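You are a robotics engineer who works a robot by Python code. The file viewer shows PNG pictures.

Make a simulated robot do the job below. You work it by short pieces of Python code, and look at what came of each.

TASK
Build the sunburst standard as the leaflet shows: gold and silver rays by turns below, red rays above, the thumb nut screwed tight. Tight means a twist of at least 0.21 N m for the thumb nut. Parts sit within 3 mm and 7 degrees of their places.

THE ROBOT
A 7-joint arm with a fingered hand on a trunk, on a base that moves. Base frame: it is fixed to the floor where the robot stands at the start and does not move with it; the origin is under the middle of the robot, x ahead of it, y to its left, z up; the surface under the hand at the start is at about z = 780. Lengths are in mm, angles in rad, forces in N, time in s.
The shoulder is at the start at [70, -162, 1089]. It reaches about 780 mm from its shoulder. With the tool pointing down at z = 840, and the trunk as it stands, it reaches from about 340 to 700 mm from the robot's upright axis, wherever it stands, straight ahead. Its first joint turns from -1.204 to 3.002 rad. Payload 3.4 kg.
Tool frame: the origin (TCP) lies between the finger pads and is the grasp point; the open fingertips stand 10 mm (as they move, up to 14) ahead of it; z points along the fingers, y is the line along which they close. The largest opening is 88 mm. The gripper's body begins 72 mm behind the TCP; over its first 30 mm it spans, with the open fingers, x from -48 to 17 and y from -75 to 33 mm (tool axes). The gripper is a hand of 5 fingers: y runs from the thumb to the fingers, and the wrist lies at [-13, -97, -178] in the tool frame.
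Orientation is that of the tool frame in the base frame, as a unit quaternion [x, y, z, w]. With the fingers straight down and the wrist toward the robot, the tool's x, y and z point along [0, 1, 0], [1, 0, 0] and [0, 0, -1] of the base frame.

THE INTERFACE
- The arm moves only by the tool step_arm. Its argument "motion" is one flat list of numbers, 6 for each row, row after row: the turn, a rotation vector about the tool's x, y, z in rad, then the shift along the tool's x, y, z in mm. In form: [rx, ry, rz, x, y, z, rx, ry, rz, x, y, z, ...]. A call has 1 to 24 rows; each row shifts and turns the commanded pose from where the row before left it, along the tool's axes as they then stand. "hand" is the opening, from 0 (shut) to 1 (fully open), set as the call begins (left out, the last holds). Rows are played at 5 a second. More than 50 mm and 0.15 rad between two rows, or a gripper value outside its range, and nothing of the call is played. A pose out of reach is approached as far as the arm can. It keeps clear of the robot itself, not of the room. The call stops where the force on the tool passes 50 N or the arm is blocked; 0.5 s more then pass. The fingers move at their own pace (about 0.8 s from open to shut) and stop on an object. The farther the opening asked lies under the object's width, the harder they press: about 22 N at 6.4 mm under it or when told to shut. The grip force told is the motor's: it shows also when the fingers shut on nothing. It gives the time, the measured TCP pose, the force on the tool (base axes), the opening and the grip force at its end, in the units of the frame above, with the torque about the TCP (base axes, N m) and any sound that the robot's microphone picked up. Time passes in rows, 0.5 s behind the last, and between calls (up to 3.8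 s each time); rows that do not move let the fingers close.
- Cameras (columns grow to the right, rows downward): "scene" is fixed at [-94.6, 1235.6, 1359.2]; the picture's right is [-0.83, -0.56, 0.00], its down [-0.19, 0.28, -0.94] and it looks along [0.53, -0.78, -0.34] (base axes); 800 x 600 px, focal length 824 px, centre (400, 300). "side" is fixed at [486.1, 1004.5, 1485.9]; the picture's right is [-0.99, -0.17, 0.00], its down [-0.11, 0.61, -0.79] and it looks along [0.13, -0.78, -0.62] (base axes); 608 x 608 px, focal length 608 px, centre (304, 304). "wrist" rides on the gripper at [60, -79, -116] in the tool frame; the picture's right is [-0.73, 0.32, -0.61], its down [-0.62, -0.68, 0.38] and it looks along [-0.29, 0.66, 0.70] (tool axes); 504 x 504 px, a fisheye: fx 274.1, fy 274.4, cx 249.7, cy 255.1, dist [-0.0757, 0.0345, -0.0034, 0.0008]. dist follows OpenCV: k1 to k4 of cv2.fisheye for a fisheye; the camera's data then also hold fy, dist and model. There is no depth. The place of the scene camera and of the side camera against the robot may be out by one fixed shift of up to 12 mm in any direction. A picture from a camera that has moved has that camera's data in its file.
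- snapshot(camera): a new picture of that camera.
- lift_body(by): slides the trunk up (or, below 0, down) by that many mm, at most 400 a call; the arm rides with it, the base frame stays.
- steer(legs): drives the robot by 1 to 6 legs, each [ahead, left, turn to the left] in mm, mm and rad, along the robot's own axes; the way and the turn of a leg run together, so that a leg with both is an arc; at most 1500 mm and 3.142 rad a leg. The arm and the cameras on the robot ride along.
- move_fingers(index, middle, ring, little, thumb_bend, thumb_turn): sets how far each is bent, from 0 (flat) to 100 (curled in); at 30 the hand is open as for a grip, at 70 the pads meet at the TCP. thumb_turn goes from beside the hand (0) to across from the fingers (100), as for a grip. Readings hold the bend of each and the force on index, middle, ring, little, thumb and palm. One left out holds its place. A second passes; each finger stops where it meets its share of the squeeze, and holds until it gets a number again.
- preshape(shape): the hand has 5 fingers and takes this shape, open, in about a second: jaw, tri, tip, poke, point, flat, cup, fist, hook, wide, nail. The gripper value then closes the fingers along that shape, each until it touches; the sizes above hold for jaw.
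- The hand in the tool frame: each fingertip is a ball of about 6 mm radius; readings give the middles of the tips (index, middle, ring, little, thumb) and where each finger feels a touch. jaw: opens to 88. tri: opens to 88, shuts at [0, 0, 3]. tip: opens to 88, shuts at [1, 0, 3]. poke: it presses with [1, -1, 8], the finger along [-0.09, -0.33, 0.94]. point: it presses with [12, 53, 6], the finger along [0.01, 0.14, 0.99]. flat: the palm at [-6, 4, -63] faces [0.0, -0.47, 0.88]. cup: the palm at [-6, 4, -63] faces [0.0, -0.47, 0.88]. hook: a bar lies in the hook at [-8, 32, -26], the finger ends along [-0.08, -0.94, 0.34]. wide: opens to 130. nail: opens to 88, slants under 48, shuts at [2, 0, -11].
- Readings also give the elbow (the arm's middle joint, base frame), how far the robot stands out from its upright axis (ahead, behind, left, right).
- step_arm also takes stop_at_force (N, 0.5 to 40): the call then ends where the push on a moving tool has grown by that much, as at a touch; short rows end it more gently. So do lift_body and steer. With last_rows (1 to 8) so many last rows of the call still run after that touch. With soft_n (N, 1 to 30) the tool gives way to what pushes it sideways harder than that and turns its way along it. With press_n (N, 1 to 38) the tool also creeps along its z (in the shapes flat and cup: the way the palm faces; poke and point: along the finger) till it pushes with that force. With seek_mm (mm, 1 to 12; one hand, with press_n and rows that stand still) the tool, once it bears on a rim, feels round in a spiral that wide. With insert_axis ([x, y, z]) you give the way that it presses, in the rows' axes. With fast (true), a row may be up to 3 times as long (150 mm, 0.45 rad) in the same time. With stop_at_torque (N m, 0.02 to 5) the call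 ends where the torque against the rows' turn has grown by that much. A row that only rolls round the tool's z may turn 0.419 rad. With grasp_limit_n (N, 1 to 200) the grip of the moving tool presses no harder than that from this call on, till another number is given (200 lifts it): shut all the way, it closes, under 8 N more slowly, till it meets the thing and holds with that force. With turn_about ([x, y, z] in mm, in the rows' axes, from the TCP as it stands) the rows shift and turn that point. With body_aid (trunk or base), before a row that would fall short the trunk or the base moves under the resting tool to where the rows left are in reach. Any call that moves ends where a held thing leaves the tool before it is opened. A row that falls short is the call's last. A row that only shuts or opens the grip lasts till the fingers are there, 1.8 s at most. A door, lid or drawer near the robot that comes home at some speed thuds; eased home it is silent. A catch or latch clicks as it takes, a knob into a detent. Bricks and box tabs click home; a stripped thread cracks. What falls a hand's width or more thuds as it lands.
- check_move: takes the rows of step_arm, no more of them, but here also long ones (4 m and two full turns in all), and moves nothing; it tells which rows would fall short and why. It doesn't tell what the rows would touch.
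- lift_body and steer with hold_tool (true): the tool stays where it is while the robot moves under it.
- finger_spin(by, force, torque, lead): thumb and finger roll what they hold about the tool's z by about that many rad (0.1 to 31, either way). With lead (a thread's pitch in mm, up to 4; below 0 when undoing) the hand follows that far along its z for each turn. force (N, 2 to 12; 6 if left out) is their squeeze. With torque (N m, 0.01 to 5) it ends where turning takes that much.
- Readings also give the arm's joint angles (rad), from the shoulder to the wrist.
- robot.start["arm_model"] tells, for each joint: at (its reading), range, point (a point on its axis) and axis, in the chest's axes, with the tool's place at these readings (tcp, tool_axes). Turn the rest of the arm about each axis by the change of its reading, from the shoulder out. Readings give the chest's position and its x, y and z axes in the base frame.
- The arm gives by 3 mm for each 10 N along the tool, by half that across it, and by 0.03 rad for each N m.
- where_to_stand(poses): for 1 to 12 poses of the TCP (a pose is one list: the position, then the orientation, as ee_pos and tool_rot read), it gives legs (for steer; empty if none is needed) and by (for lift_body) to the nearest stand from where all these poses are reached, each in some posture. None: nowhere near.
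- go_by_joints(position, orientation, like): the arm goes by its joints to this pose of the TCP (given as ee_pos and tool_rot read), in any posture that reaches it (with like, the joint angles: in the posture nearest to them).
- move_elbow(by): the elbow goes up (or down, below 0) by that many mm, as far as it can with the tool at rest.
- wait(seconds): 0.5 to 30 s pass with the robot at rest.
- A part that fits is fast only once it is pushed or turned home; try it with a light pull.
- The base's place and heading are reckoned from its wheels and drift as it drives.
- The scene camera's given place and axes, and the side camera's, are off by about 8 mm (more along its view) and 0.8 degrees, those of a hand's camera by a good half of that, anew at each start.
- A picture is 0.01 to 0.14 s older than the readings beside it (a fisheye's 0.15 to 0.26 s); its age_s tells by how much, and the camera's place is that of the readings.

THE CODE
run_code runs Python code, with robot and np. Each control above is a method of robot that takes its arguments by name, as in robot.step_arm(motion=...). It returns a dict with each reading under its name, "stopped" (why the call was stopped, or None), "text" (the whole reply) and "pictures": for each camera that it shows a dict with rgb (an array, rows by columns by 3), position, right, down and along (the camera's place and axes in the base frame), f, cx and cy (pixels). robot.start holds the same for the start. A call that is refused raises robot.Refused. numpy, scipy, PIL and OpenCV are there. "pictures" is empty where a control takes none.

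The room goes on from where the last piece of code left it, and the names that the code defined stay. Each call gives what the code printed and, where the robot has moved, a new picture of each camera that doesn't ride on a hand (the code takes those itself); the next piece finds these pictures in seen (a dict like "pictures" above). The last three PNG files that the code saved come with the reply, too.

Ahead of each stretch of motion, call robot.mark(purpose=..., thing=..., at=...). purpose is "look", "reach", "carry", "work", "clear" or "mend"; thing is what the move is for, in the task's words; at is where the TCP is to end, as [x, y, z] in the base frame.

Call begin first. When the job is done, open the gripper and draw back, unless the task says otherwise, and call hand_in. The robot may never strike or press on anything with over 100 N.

Request:
begin()

```text
The code runs in /workdir/runs/start0.
time: 0.0
ee_pos: [438.7, -126.0, 1052.0]
tool_rot: [0.707, 0.707, 0.0, -0.002]
contact_force: [-1.0, 0.4, -0.5]
moment: [0.0, -0.02, 0.03]
width: 87.6
finger_force: 0.1
shape: jaw
bend: [30.0, 30.0, 30.0, 30.0, 30.0, 97.0]
finger forces: [0.0, 0.0, 0.0, 0.0, 0.0, 0.1]
fingertips: [[4.8, 49.0, 2.0], [-8.5, 49.9, 2.1], [-23.5, 50.1, 0.3], [-36.0, 48.2, -16.0], [0.2, -50.0, 1.1]]
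joint angles: [2.217, 0.881, -1.775, 2.224, 1.447, -1.41, 1.353]
elbow: [247.3, -383.7, 1215.8]
trunk travel left (down, up): [-575.0, 365.0]
robot x, y, heading: [-1.2, 0.2, -0.003]
stands out: [503.0, 261.0, 261.0, 450.0]
chest position: [-0.5, -2.6, 1089.0]
chest axes: [[1.0, 0.0, -0.0005], [0.0, 1.0, 0.0017], [0.0005, -0.0017, 1.0]]
at 0 s; pictures: scene, side
```

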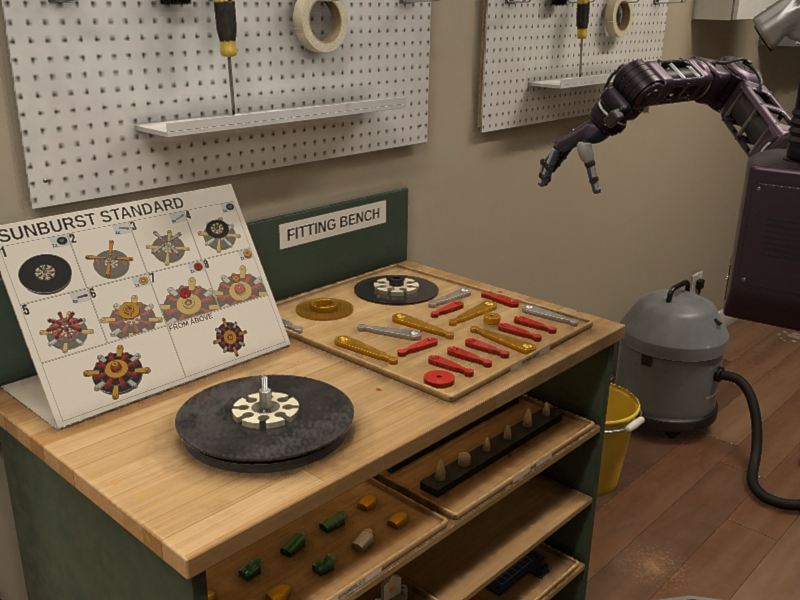

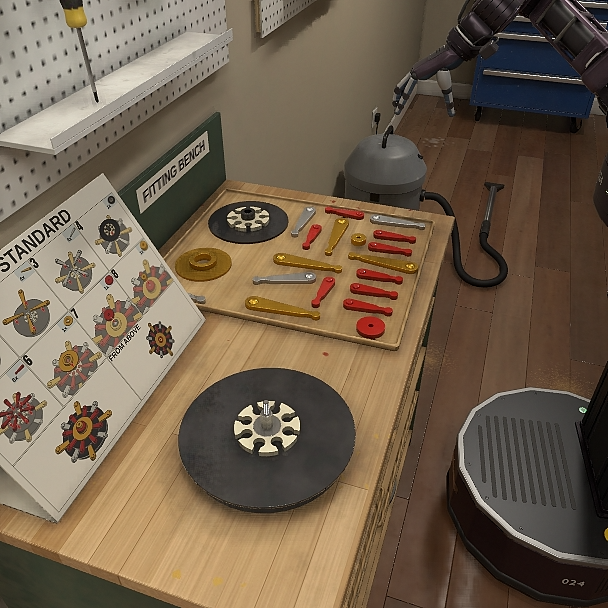

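```python
from PIL import Image
import cv2, json
print(robot.start.keys())
for k,v in robot.start.items():
    if k not in('pictures','text'): print(k, v)
def cam(name):
    r = robot.snapshot(camera=name)
    return r['pictures'][name]
S=cam('scene'); D=cam('side'); W=cam('wrist')
for c in (S,D,W):
    print({k:(v if k!='rgb' else v.shape) for k,v in c.items()})
def crop(img,x0,y0,x1,y1,s,fn):
    im=Image.fromarray(img[y0:y1,x0:x1]).resize((int((x1-x0)*s),int((y1-y0)*s)),Image.LANCZOS); im.save(fn)
crop(S['rgb'],0,170,300,440,4,'a.png')
crop(D['rgb'],0,160,220,530,3.5,'b.png')
Image.fromarray(W['rgb']).resize((1008,1008),Image.LANCZOS).save('c.png')
```

```text
dict_keys(['stopped', 'text', 'time', 'ee_pos', 'tool_rot', 'contact_force', 'moment', 'width', 'finger_force', 'shape', 'bend', 'finger forces', 'fingertips', 'joint angles', 'elbow', 'trunk travel left (down, up)', 'robot x, y, heading', 'stands out', 'chest position', 'chest axes', 'pictures', 'arm_model'])
stopped None
time 0.0
ee_pos [438.7, -126.0, 1052.0]
tool_rot [0.707, 0.707, 0.0, -0.002]
contact_force [-1.0, 0.4, -0.5]
moment [0.0, -0.02, 0.03]
width 87.6
finger_force 0.1
shape jaw
bend [30.0, 30.0, 30.0, 30.0, 30.0, 97.0]
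finger forces [0.0, 0.0, 0.0, 0.0, 0.0, 0.1]
fingertips [[4.8, 49.0, 2.0], [-8.5, 49.9, 2.1], [-23.5, 50.1, 0.3], [-36.0, 48.2, -16.0], [0.2, -50.0, 1.1]]
joint angles [2.217, 0.881, -1.775, 2.224, 1.447, -1.41, 1.353]
elbow [247.3, -383.7, 1215.8]
trunk travel left (down, up) [-575.0, 365.0]
robot x, y, heading [-1.2, 0.2, -0.003]
stands out [503.0, 261.0, 261.0, 450.0]
chest position [-0.5, -2.6, 1089.0]
chest axes [[1.0, 0.0, -0.0005], [0.0, 1.0, 0.0017], [0.0005, -0.0017, 1.0]]
arm_model {'at': [2.21727, 0.88139, -1.77413, 2.22337, 1.4474, -1.41058, 1.35176], 'range': [[-1.15192, 2.96706], [-0.40143, 2.56563], [-2.56563, 2.56563], [0.03491, 2.51327], [-2.86234, 2.86234], [-1.41372, 1.41372], [-3.00197, 3.00197]], 'point': [[69.4, -93.3, 0.2], [69.4, -159.8, 0.3], [116.4, -231.3, 36.0], [246.8, -380.3, 127.5], [293.3, -306.5, 141.3], [340.8, -135.4, 141.2], [373.9, -135.5, 97.3]], 'axis': [[0.0, -1.0, 0.0017], [0.6029, -0.0013, -0.7978], [0.5074, -0.771, 0.3847], [-0.4661, 0.1299, 0.8751], [0.2677, 0.9635, -0.0005], [0.7795, -0.2163, 0.5879], [0.6018, -0.0021, -0.7987]], 'slides': [False, False, False, False, False, False, False], 'tcp': [437.7, -123.3, -36.6], 'tool_axes': [[0.0004, 1.0, -0.0023], [1.0, -0.0004, 0.0], [0.0, -0.0023, -1.0]]}
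{'position': array([ -94.6, 1235.6, 1359.2]), 'right': array([-0.8299, -0.5579,  0.    ]), 'down': array([-0.1889,  0.2811, -0.9409]), 'along': array([ 0.525 , -0.7809, -0.3387]), 'f': 824.2, 'cx': 400.0, 'cy': 300.0, 'age_s': 0.066, 'rgb': (600, 800, 3)}
{'position': array([ 486.1, 1004.5, 1485.9]), 'right': array([-0.9853, -0.1708,  0.    ]), 'down': array([-0.1053,  0.6074, -0.7874]), 'along': array([ 0.1345, -0.7758, -0.6165]), 'f': 607.8, 'cx': 304.0, 'cy': 304.0, 'age_s': 0.078, 'rgb': (608, 608, 3)}
{'position': array([ 362.5,  -67. , 1167.9]), 'right': array([ 0.3228, -0.7267,  0.6064]), 'down': array([-0.6825, -0.6226, -0.3829]), 'along': array([ 0.6558, -0.2902, -0.697 ]), 'f': 274.1, 'cx': 249.7, 'cy': 255.1, 'fy': 274.4, 'dist': array([-0.0757,  0.0345, -0.0034,  0.0008]), 'model': 'fisheye', 'age_s': 0.193, 'rgb': (504, 504, 3)}
at 0 s; pictures: a.png, b.png, c.png
```

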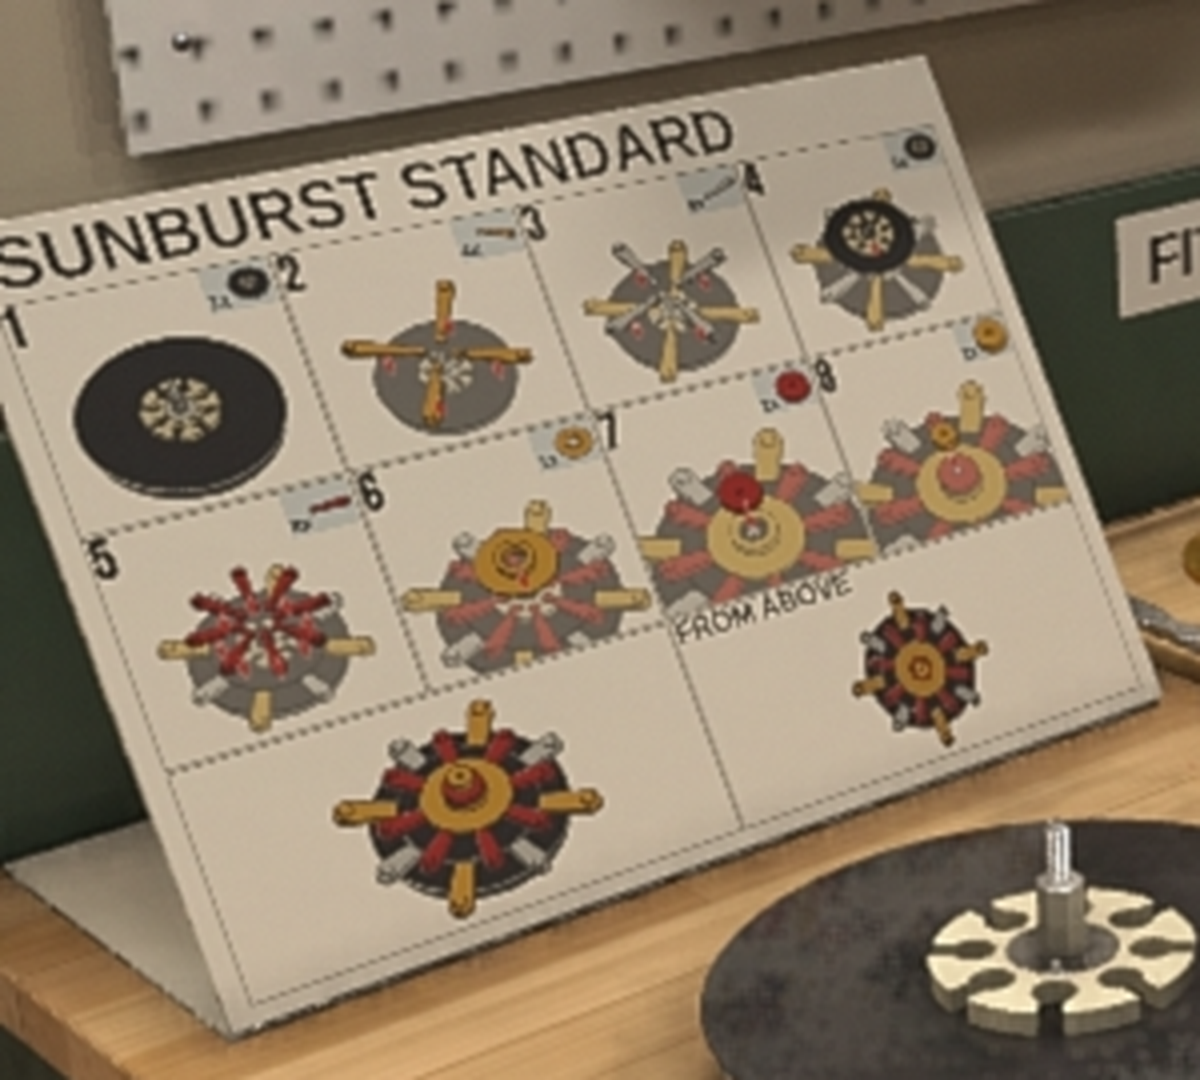

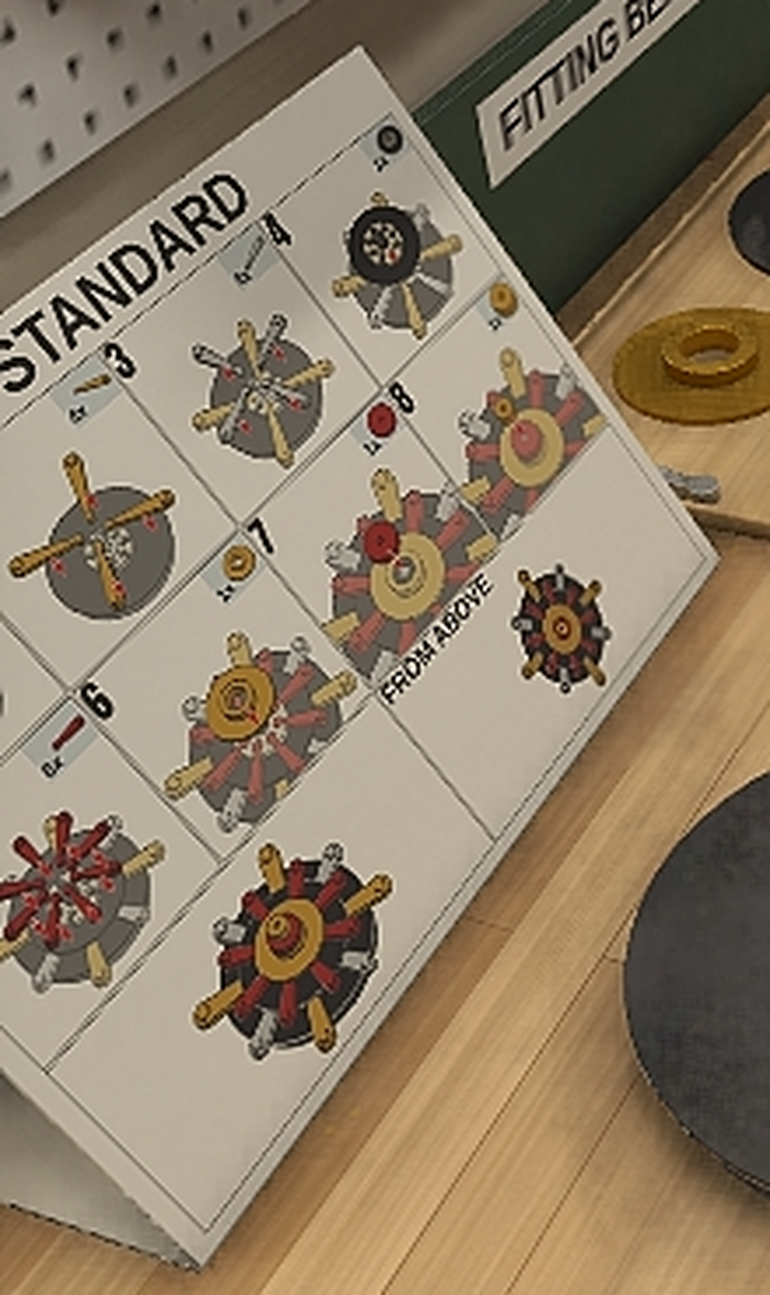

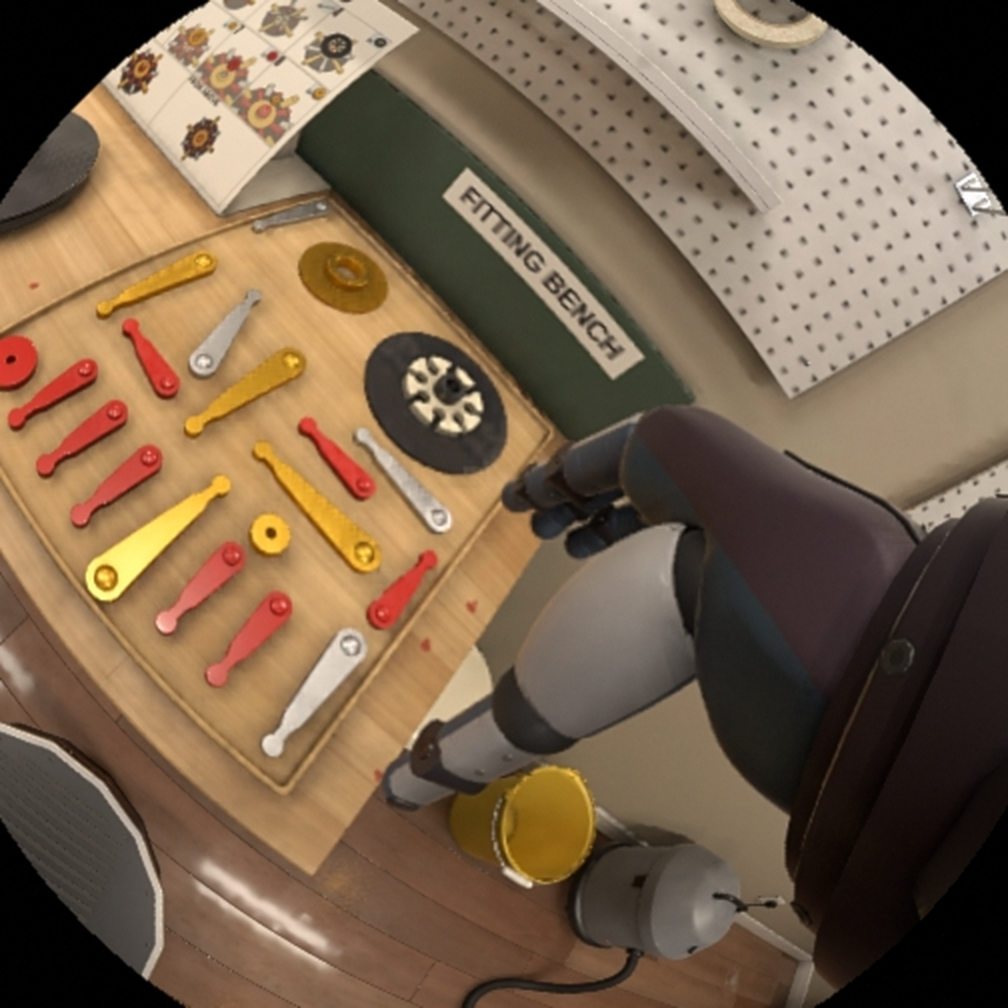

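```python
def avg(name,n=6):
    cs=[cam(name) for i in range(n)]
    c=dict(cs[-1]); c['rgb']=np.mean([x['rgb'].astype(float) for x in cs],0).round().astype(np.uint8)
    print(name, np.abs(cs[0]['rgb'].astype(int)-cs[1]['rgb']).mean())
    return c
S=avg('scene');D=avg('side');W=avg('wrist')
S0,D0,W0=S,D,W
crop(D['rgb'],160,180,450,360,4.5,'a.png')
crop(D['rgb'],170,355,370,525,6,'b.png')
crop(S['rgb'],270,255,610,410,4,'c.png')
```

```text
scene 0.7984069444444445
side 0.7965070983379502
wrist 5.473169669102209
at 0 s; pictures: a.png, b.png, c.png
```

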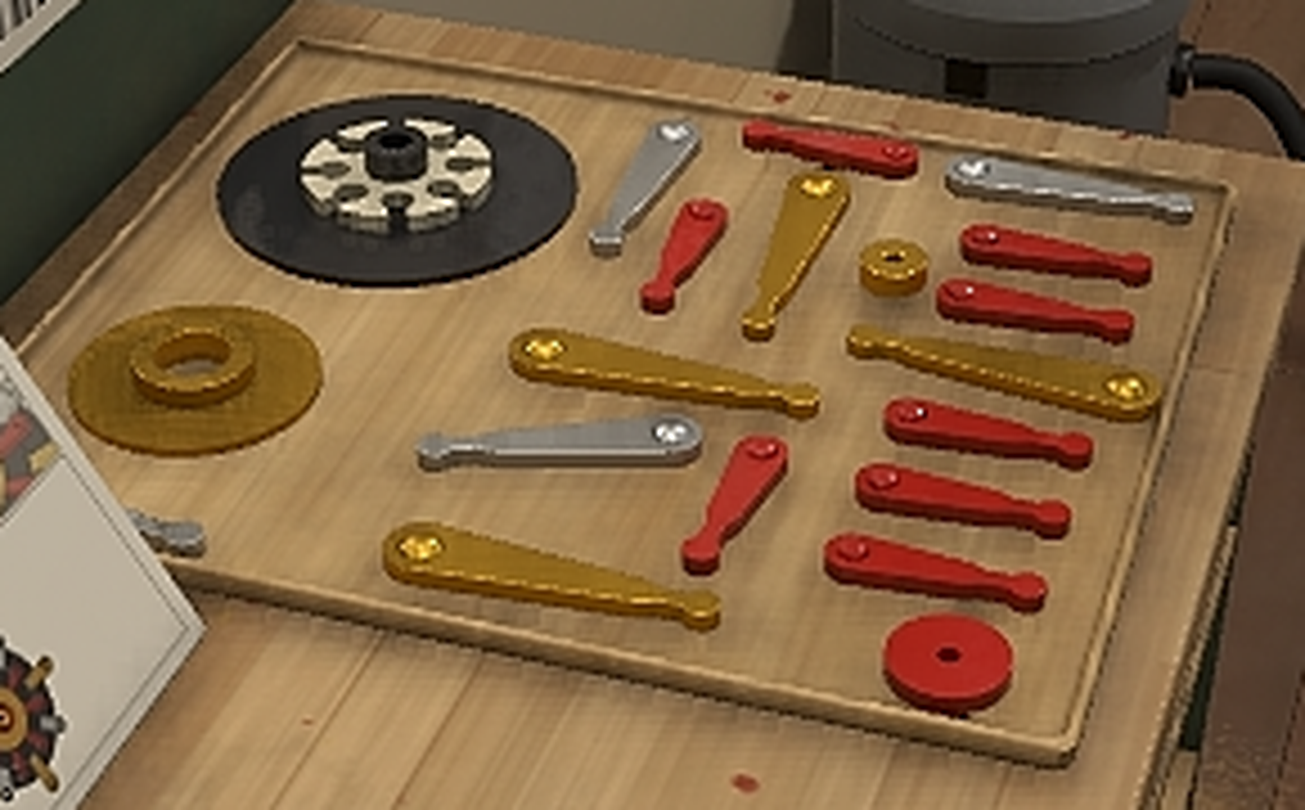

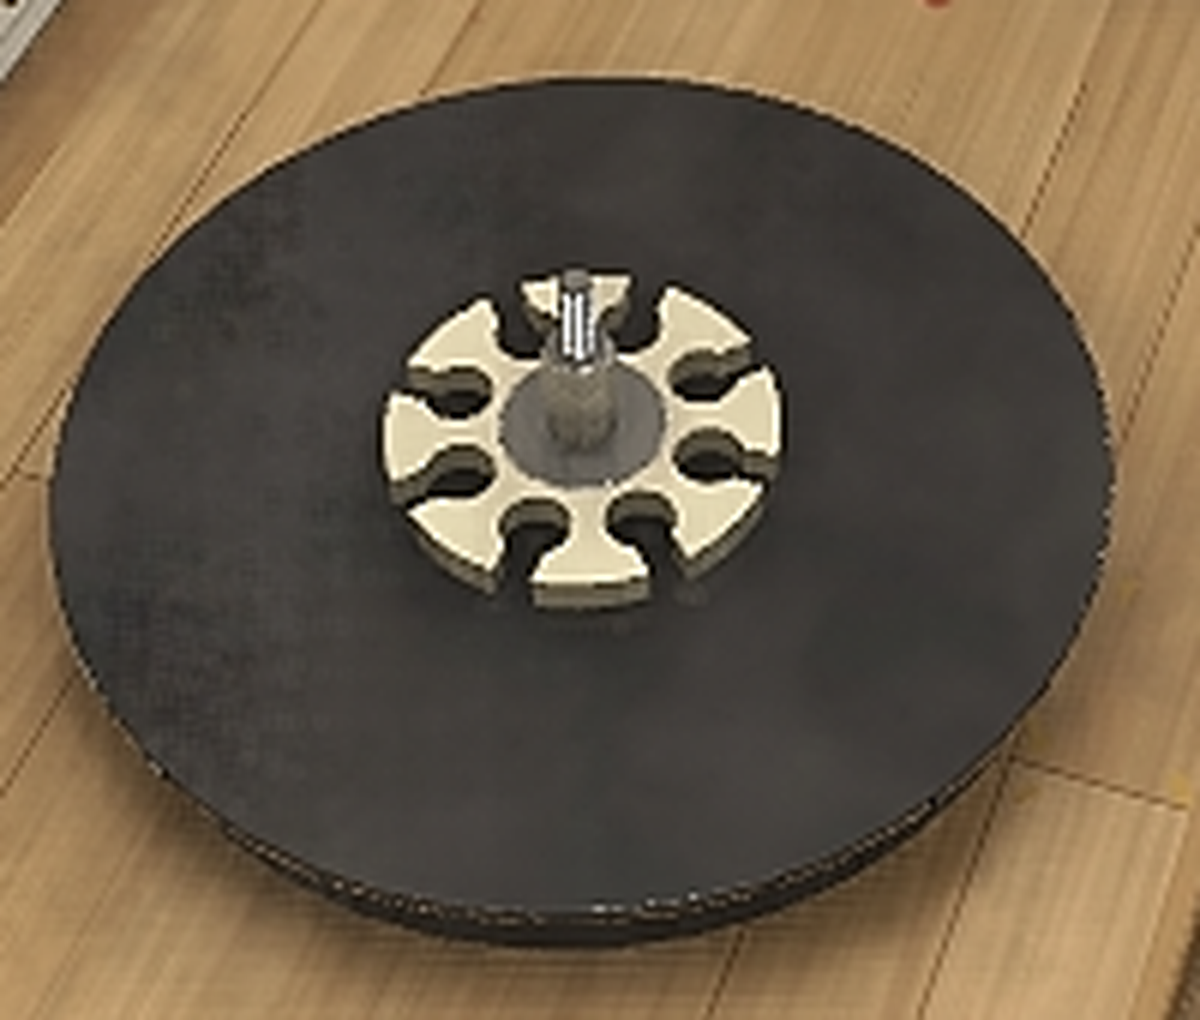

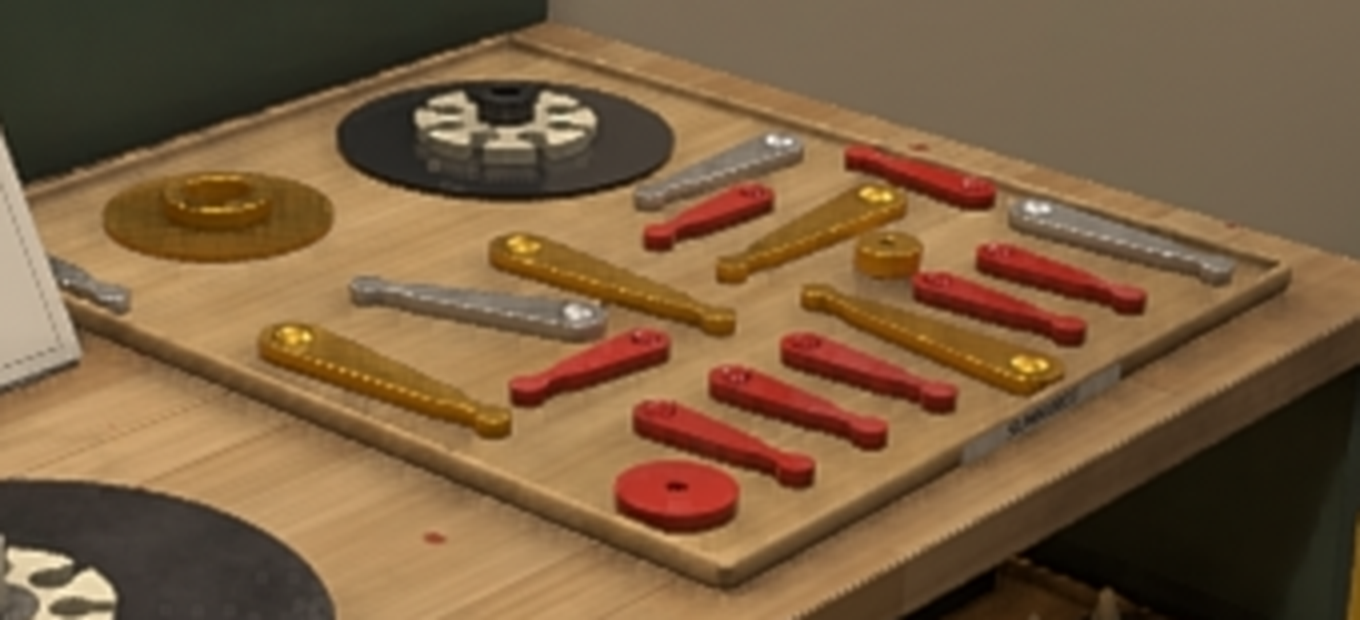

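```python
from scipy.spatial.transform import Rotation as Rot
from scipy.optimize import least_squares
def Rc(c): return np.array([c['right'],c['down'],c['along']],float)
def proj(c,P):
    P=np.asarray(P,float); q=(P-np.array(c['position']))@Rc(c).T
    if c.get('model')=='fisheye':
        r=np.hypot(q[...,0],q[...,1]); th=np.arctan2(r,q[...,2]); k=c['dist']
        td=th*(1+k[0]*th**2+k[1]*th**4+k[2]*th**6+k[3]*th**8)
        s=td/np.maximum(r,1e-9)
        return np.stack([c['f']*q[...,0]*s+c['cx'],c['fy']*q[...,1]*s+c['cy']],-1)
    return np.stack([c['f']*q[...,0]/q[...,2]+c['cx'],c['f']*q[...,1]/q[...,2]+c['cy']],-1)
def ray(c,uv):
    uv=np.asarray(uv,float)
    if c.get('model')=='fisheye':
        x=(uv[...,0]-c['cx'])/c['f']; y=(uv[...,1]-c['cy'])/c['fy']; td=np.hypot(x,y); th=td.copy(); k=c['dist']
        for i in range(12):
            f=th*(1+k[0]*th**2+k[1]*th**4+k[2]*th**6+k[3]*th**8)-td
            th=th-f/(1+3*k[0]*th**2+5*k[1]*th**4+7*k[2]*th**6+9*k[3]*th**8)
        s=np.sin(th)/np.maximum(td,1e-9); d=np.stack([x*s,y*s,np.cos(th)],-1)
    else:
        d=np.stack([(uv[...,0]-c['cx'])/c['f'],(uv[...,1]-c['cy'])/c['f'],np.ones(uv.shape[:-1])],-1)
        d=d/np.linalg.norm(d,axis=-1,keepdims=True)
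    return d@Rc(c)
def onz(c,uv,z):
    d=ray(c,uv); p=np.array(c['position']); t=(z-p[2])/d[...,2]
    return p+d*t[...,None]
def tri(obs):
    A=np.zeros((3,3));b=np.zeros(3)
    for c,uv in obs:
        d=ray(c,uv); M=np.eye(3)-np.outer(d,d); A+=M; b+=M@np.array(c['position'])
    P=np.linalg.solve(A,b)
    return P,[np.round(proj(c,P)-np.array(uv),1) for c,uv in obs]
from PIL import ImageDraw
def top(c,x0,x1,y0,y1,z,s=3,grid=20,fn=None):
    # picture: up=+x, left=+y
    H=int((x1-x0)*s);Wd=int((y1-y0)*s)
    X=x1-(np.arange(H)+.5)/s; Y=y1-(np.arange(Wd)+.5)/s
    P=np.stack([np.repeat(X[:,None],Wd,1),np.repeat(Y[None],H,0),np.full((H,Wd),float(z))],-1)
    uv=proj(c,P).astype(np.float32)
    off=0.0 if c.get('model')=='fisheye' else 0.5
    im=cv2.remap(c['rgb'],uv[...,0]-OFF,uv[...,1]-OFF,cv2.INTER_CUBIC)
    I=Image.fromarray(im)
    if grid:
        d=ImageDraw.Draw(I)
        for x in np.arange(np.ceil(x0/grid)*grid,x1,grid):
            d.text((2,(x1-x)*s-5),str(int(x)),fill=(0,255,255))
            for y in np.arange(np.ceil(y0/grid)*grid,y1,grid):
                u,v=(y1-y)*s,(x1-x)*s; d.line([u-2,v,u+2,v],fill=(0,255,255)); d.line([u,v-2,u,v+2],fill=(0,255,255))
        for y in np.arange(np.ceil(y0/grid)*grid,y1,grid): d.text(((y1-y)*s-10,2),str(int(y)),fill=(0,255,255))
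    if fn: I.save(fn)
    return I
OFF=0.5
pts={'cap':[(S,(270+677/4,255+487/4)),(D,(160+948/4.5,180+655/4.5)),(W,(12/2,359/2))],
'nut':[(S,(270+888/4,255+241/4)),(D,(160+893/4.5,180+258/4.5)),(W,(270/2,534/2))],
'ring':[(S,(270+217/4,255+188/4)),(D,(160+192/4.5,180+355/4.5)),(W,(348/2,267/2))],
'disc':[(S,(270+507/4,255+92/4)),(D,(160+395/4.5,180+140/4.5)),(W,(452/2,384/2))],
'post':[(S,(1058/4,170+828/4)),(D,(170+575/6,355+278/6))]}
for k,o in pts.items():
    print(k,tri(o), tri(o[:2])[0])
top(D,300,820,-200,560,790,1.7,40,'a.png');top(W,300,820,-200,560,790,1.7,40,'b.png');top(S,300,820,-200,560,790,1.7,40,'c.png')
```

```text
cap (array([508.67913418, 201.98908091, 802.71890955]), [array([ 8.5, -2. ]), array([0. , 6.4]), array([ 4.9, -6.8])]) [513.84838454 206.50426088 808.25910087]
nut (array([554.35897979, -62.88897769, 812.45589192]), [array([ 7.5, -0.9]), array([1.4, 5.9]), array([  6.8, -10.1])]) [561.87284189 -59.2443516  818.2232539 ]
ring (array([852.84109843,  65.30932425, 810.30260736]), [array([6.9, 2.4]), array([-0.9,  5.9]), array([ 5.4, -5.9])]) [848.99035859  81.19410384 826.81669792]
disc (array([ 803.33422599, -110.38659076,  822.15127812]), [array([6. , 1.4]), array([-0.2,  6.1]), array([ 6.1, -6.4])]) [804.05020154 -99.36031758 834.78594305]
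post (array([636.01707264, 470.94897001, 878.03773248]), [array([ 6. , -5.1]), array([-4.4,  6.9])]) [636.01707264 470.94897001 878.03773248]
at 0 s; pictures: a.png, b.png, c.png
```

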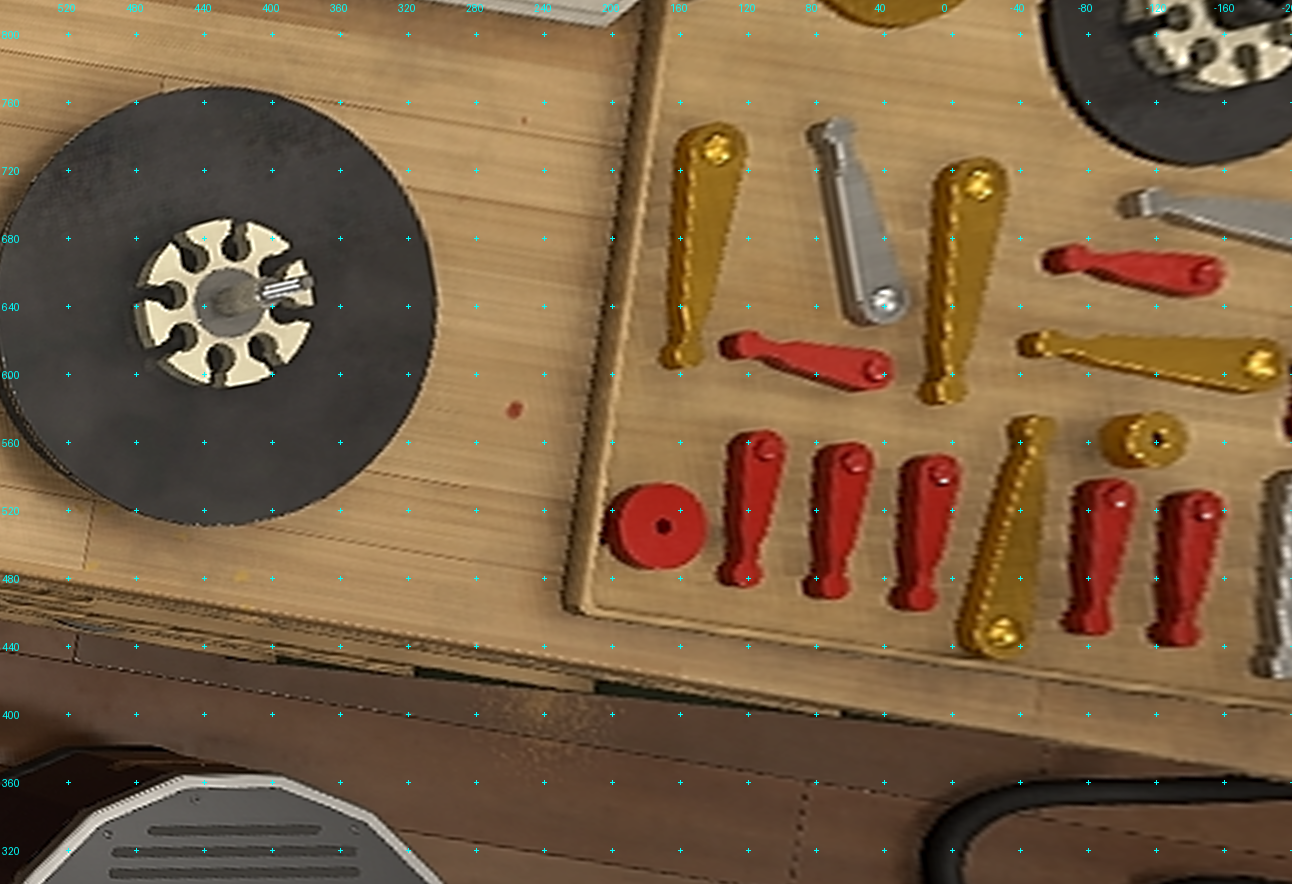

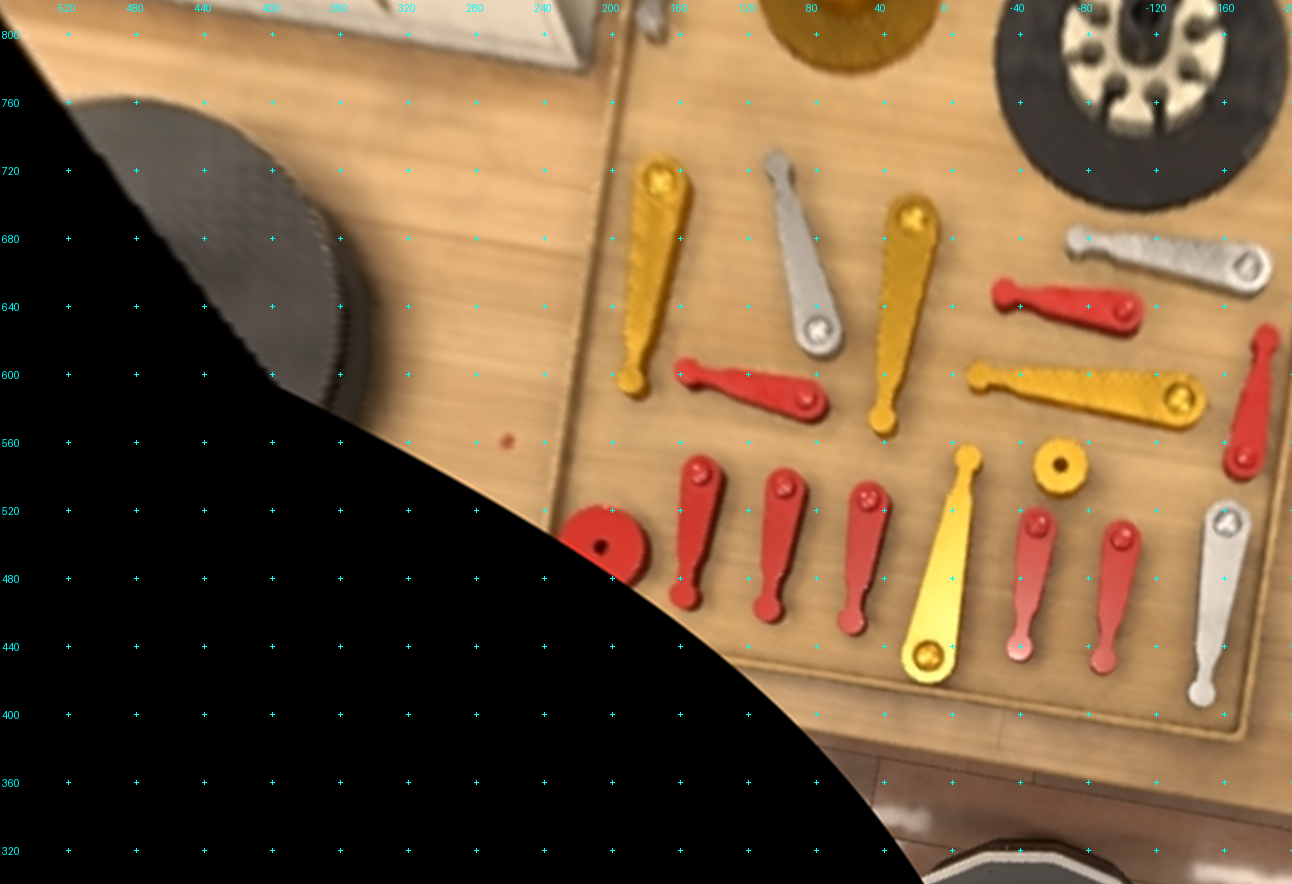

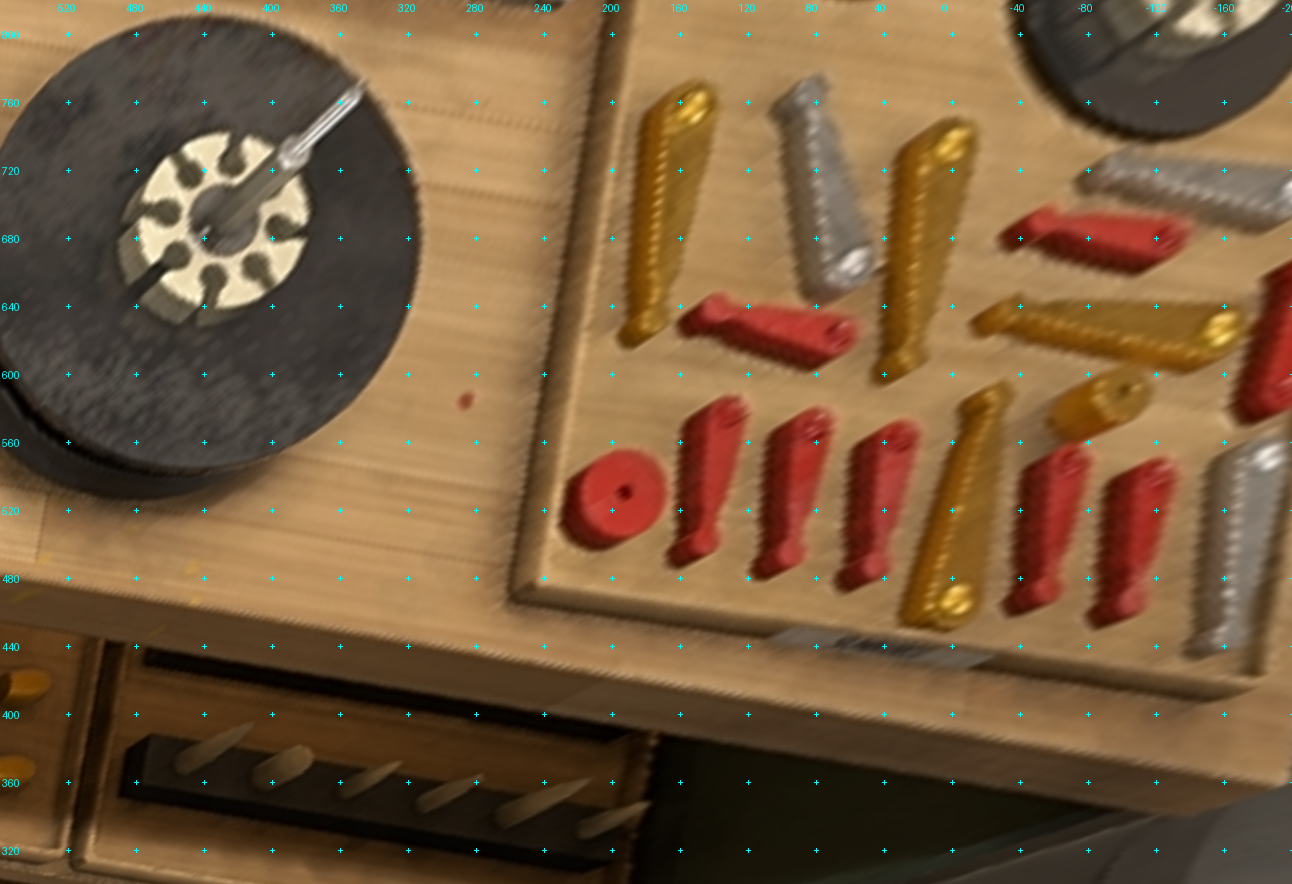

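```python
st=robot.start
def Rq(q): return Rot.from_quat(q).as_matrix()
tipsW=np.array(st['ee_pos'])+np.array(st['fingertips'])@Rq(st['tool_rot']).T
def cropm(c,x0,y0,x1,y1,s,fn,P=None,uv=None):
    im=Image.fromarray(c['rgb'][y0:y1,x0:x1]).resize((int((x1-x0)*s),int((y1-y0)*s)),Image.BICUBIC)
    d=ImageDraw.Draw(im)
    L=[]
    if P is not None: L+=list(proj(c,np.array(P,float)).reshape(-1,2))
    if uv is not None: L+=list(uv)
    for u,v in L:
        u=(u-x0)*s;v=(v-y0)*s; d.line([u-4,v,u+4,v],fill=(0,255,0)); d.line([u,v-4,u,v+4],fill=(0,255,0))
    if fn: im.save(fn)
    return im
cropm(S,520,110,640,210,9,'a.png',tipsW)
cropm(D,370,50,480,150,9,'b.png',tipsW)
cropm(W,170,200,340,430,5,'c.png',tipsW)
print(tipsW, proj(S,tipsW),proj(D,tipsW),proj(W,tipsW))
```

```text
[[ 487.69416546 -121.19416546 1049.87498114]
 [ 488.59382576 -134.49382576 1049.73481237]
 [ 488.79885686 -149.49885686 1051.49179956]
 [ 486.94492459 -162.04492459 1067.76168338]
 [ 388.69708913 -125.79708913 1051.04201672]] [[553.46422832 187.66927787]
 [556.04812536 186.39461475]
 [559.40371489 183.98526115]
 [563.75620124 174.05455177]
 [607.8654048  193.27200006]] [[405.46402033 122.78415645]
 [405.26794618 120.18793625]
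 [405.57992279 116.3649874 ]
 [407.70237638 105.70020968]
 [459.20273533 124.71188927]] [[262.20136588 245.19175116]
 [276.45766625 256.88832049]
 [293.15322899 269.15814961]
 [321.74591935 273.8079707 ]
 [208.14659065 389.27667866]]
at 0 s; pictures: a.png, b.png, c.png
```

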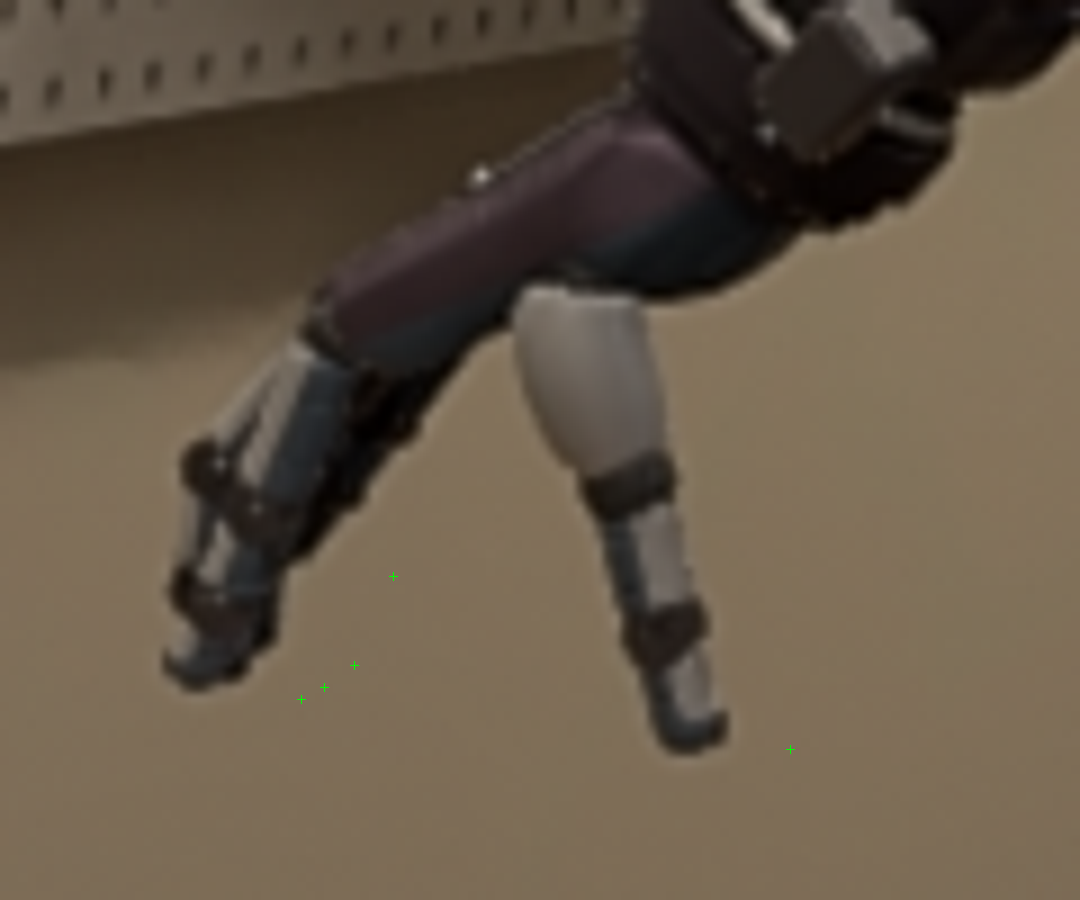

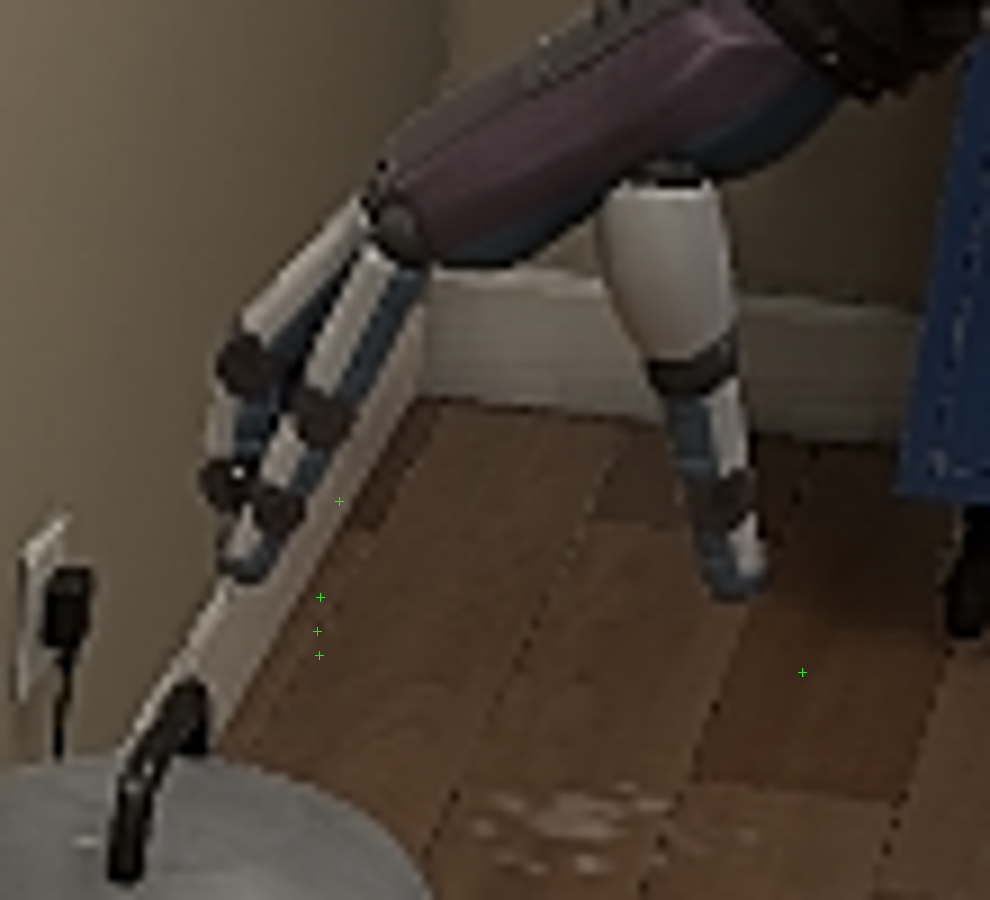

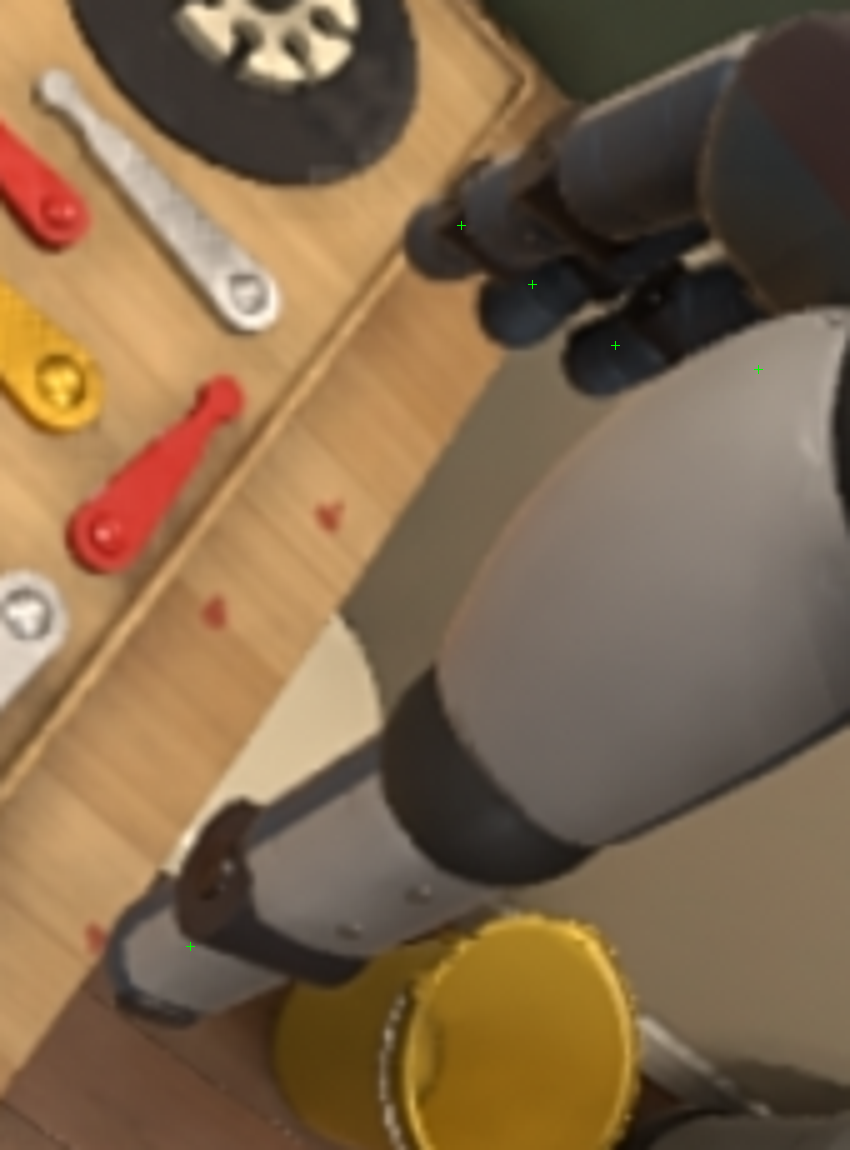

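```python
def t2px(c,u,v): return proj(c,np.array([820-v/1.7,560-u/1.7,790.]))
F={'spot':((514,410),(507,441),(466,401)),'cap':((663,526),(600,547),(625,492)),'nut':((1159,438),(1060,465),(1126,389)),
'g1s':((717,149),(660,181),(694,106)),'g2s':((980,184),(913,217),(951,145)),'s1s':((884,301),(818,329),(853,264)),
'g3s':((1263,363),(1179,398),(1221,327)),'g4s':((1002,634),(928,655),(955,602)),
'r1s':((767,448),(701,473),(734,410)),'r2s':((855,460),(786,485),(818,421)),'r3s':((941,471),(869,497),(903,434)),'r4s':((1118,496),(1038,523),(1073,460)),'r5s':((1207,508),(1121,537),(1160,472))}
obs={k:{'D':t2px(D,*v[0]),'W':t2px(W,*v[1]),'S':t2px(S,*v[2])} for k,v in F.items()}
obs['ring']={'S':(270+217/4,255+188/4),'D':(160+192/4.5,180+355/4.5),'W':(348/2,267/2)}
obs['disc']={'S':(270+507/4,255+92/4),'D':(160+395/4.5,180+140/4.5),'W':(452/2,384/2)}
obs['post']={'S':(1058/4,170+828/4),'D':(170+575/6,355+278/6)}
obs['hubc']={'S':(1063/4,170+945/4),'D':(170+583/6,355+426/6)}
obs['lf_tr']={'S':(925/4,170+57/4),'D':(360/3.5,160+46/3.5),'W':(419/2,29/2)}
obs['lf_br']={'S':(1160/4,170+697/4),'D':(718/3.5,160+558/3.5),'W':(221/2,214/2)}
obs['lf_bl']={'S':(235/4,170+1035/4),'D':(200/3.5,160+1268/3.5)}
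known=[('S',tipsW[0],(520+197/9,110+665/9)),('S',tipsW[4],(520+688/9,110+722/9)),('D',tipsW[0],(370+245/9,50+556/9)),('D',tipsW[4],(370+735/9,50+572/9)),
('W',tipsW[0],(170+440/5,200+242/5)),('W',tipsW[1],(170+517/5,200+310/5)),('W',tipsW[2],(170+603/5,200+358/5)),('W',tipsW[4],(170+165/5,200+970/5))]
def adj(c,p):
    c=dict(c); R=Rot.from_rotvec(p[3:6]).as_matrix()@Rc(c).T
    c['position']=np.array(c['position'])+p[:3]; c['right'],c['down'],c['along']=R.T
    return c
names=list(obs); C0={'S':S,'D':D,'W':W}
P0=np.array([tri([(C0[n],uv) for n,uv in obs[k].items()])[0] for k in names])
def res(x):
    C={n:adj(C0[n],x[6*i:6*i+6]) for i,n in enumerate('SDW')}; P=x[18:].reshape(-1,3); r=[]
    for k,p in zip(names,P):
        for n,uv in obs[k].items(): r+=list((proj(C[n],p)-np.array(uv))/0.7)
    for n,p,uv in known: r+=list((proj(C[n],p)-np.array(uv))/(1.0 if n!='W' else 2))
    r+=list(x[0:3]/10)+list(x[3:6]/.01)+list(x[6:9]/10)+list(x[9:12]/.01)+list(x[12:15]/3)+list(x[15:18]/.005)
    zs=[P[names.index(k)][2] for k in names if k.endswith('s')]
    r+=list((np.array(zs)-np.mean(zs))/0.5)
    return np.array(r)
sol=least_squares(res,np.r_[np.zeros(18),P0.ravel()])
print(sol.cost, sol.x[:18].reshape(3,6).round(3))
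for k,p in zip(names,sol.x[18:].reshape(-1,3)): print(k,p.round(1))
Sa,Da,Wa=[adj(C0[n],sol.x[6*i:6*i+6]) for i,n in enumerate('SDW')]
top(Wa,340,940,-220,280,795,2.0,40,'a.png');top(Da,340,940,-220,620,795,1.5,40,'b.png')
```

```text
12.010721955465481 [[-6.990e-01 -9.024e+00  1.607e+00  1.000e-03  1.400e-02 -9.000e-03]
 [-2.362e+00  3.357e+00 -8.319e+00  8.000e-03 -2.000e-03 -1.300e-02]
 [ 1.405e+00 -1.780e-01  2.782e+00  0.000e+00 -3.000e-03  3.000e-03]]
spot [567.5 272.  782. ]
cap [498.3 204.6 796.8]
nut [544.  -63.1 804.3]
g1s [712.8 171.1 797.4]
g2s [690.8  23.2 797.4]
s1s [625.   78.  797.4]
g3s [ 586.4 -132.3  797.4]
g4s [435.1  13.7 797.2]
r1s [542.  145.7 797.5]
r2s [535.1  96.6 797.4]
r3s [527.9  48.1 797.4]
r4s [512.8 -50.3 797.4]
r5s [505.  -98.9 797.5]
ring [838.   65.1 806.3]
disc [ 787.1 -108.3  818.3]
post [625.4 464.  864.1]
hubc [624.  467.6 819.8]
lf_tr [ 932.8  199.  1047.5]
lf_br [789.1 223.6 788.2]
lf_bl [860.8 634.6 786.4]
at 0 s; pictures: a.png, b.png
```

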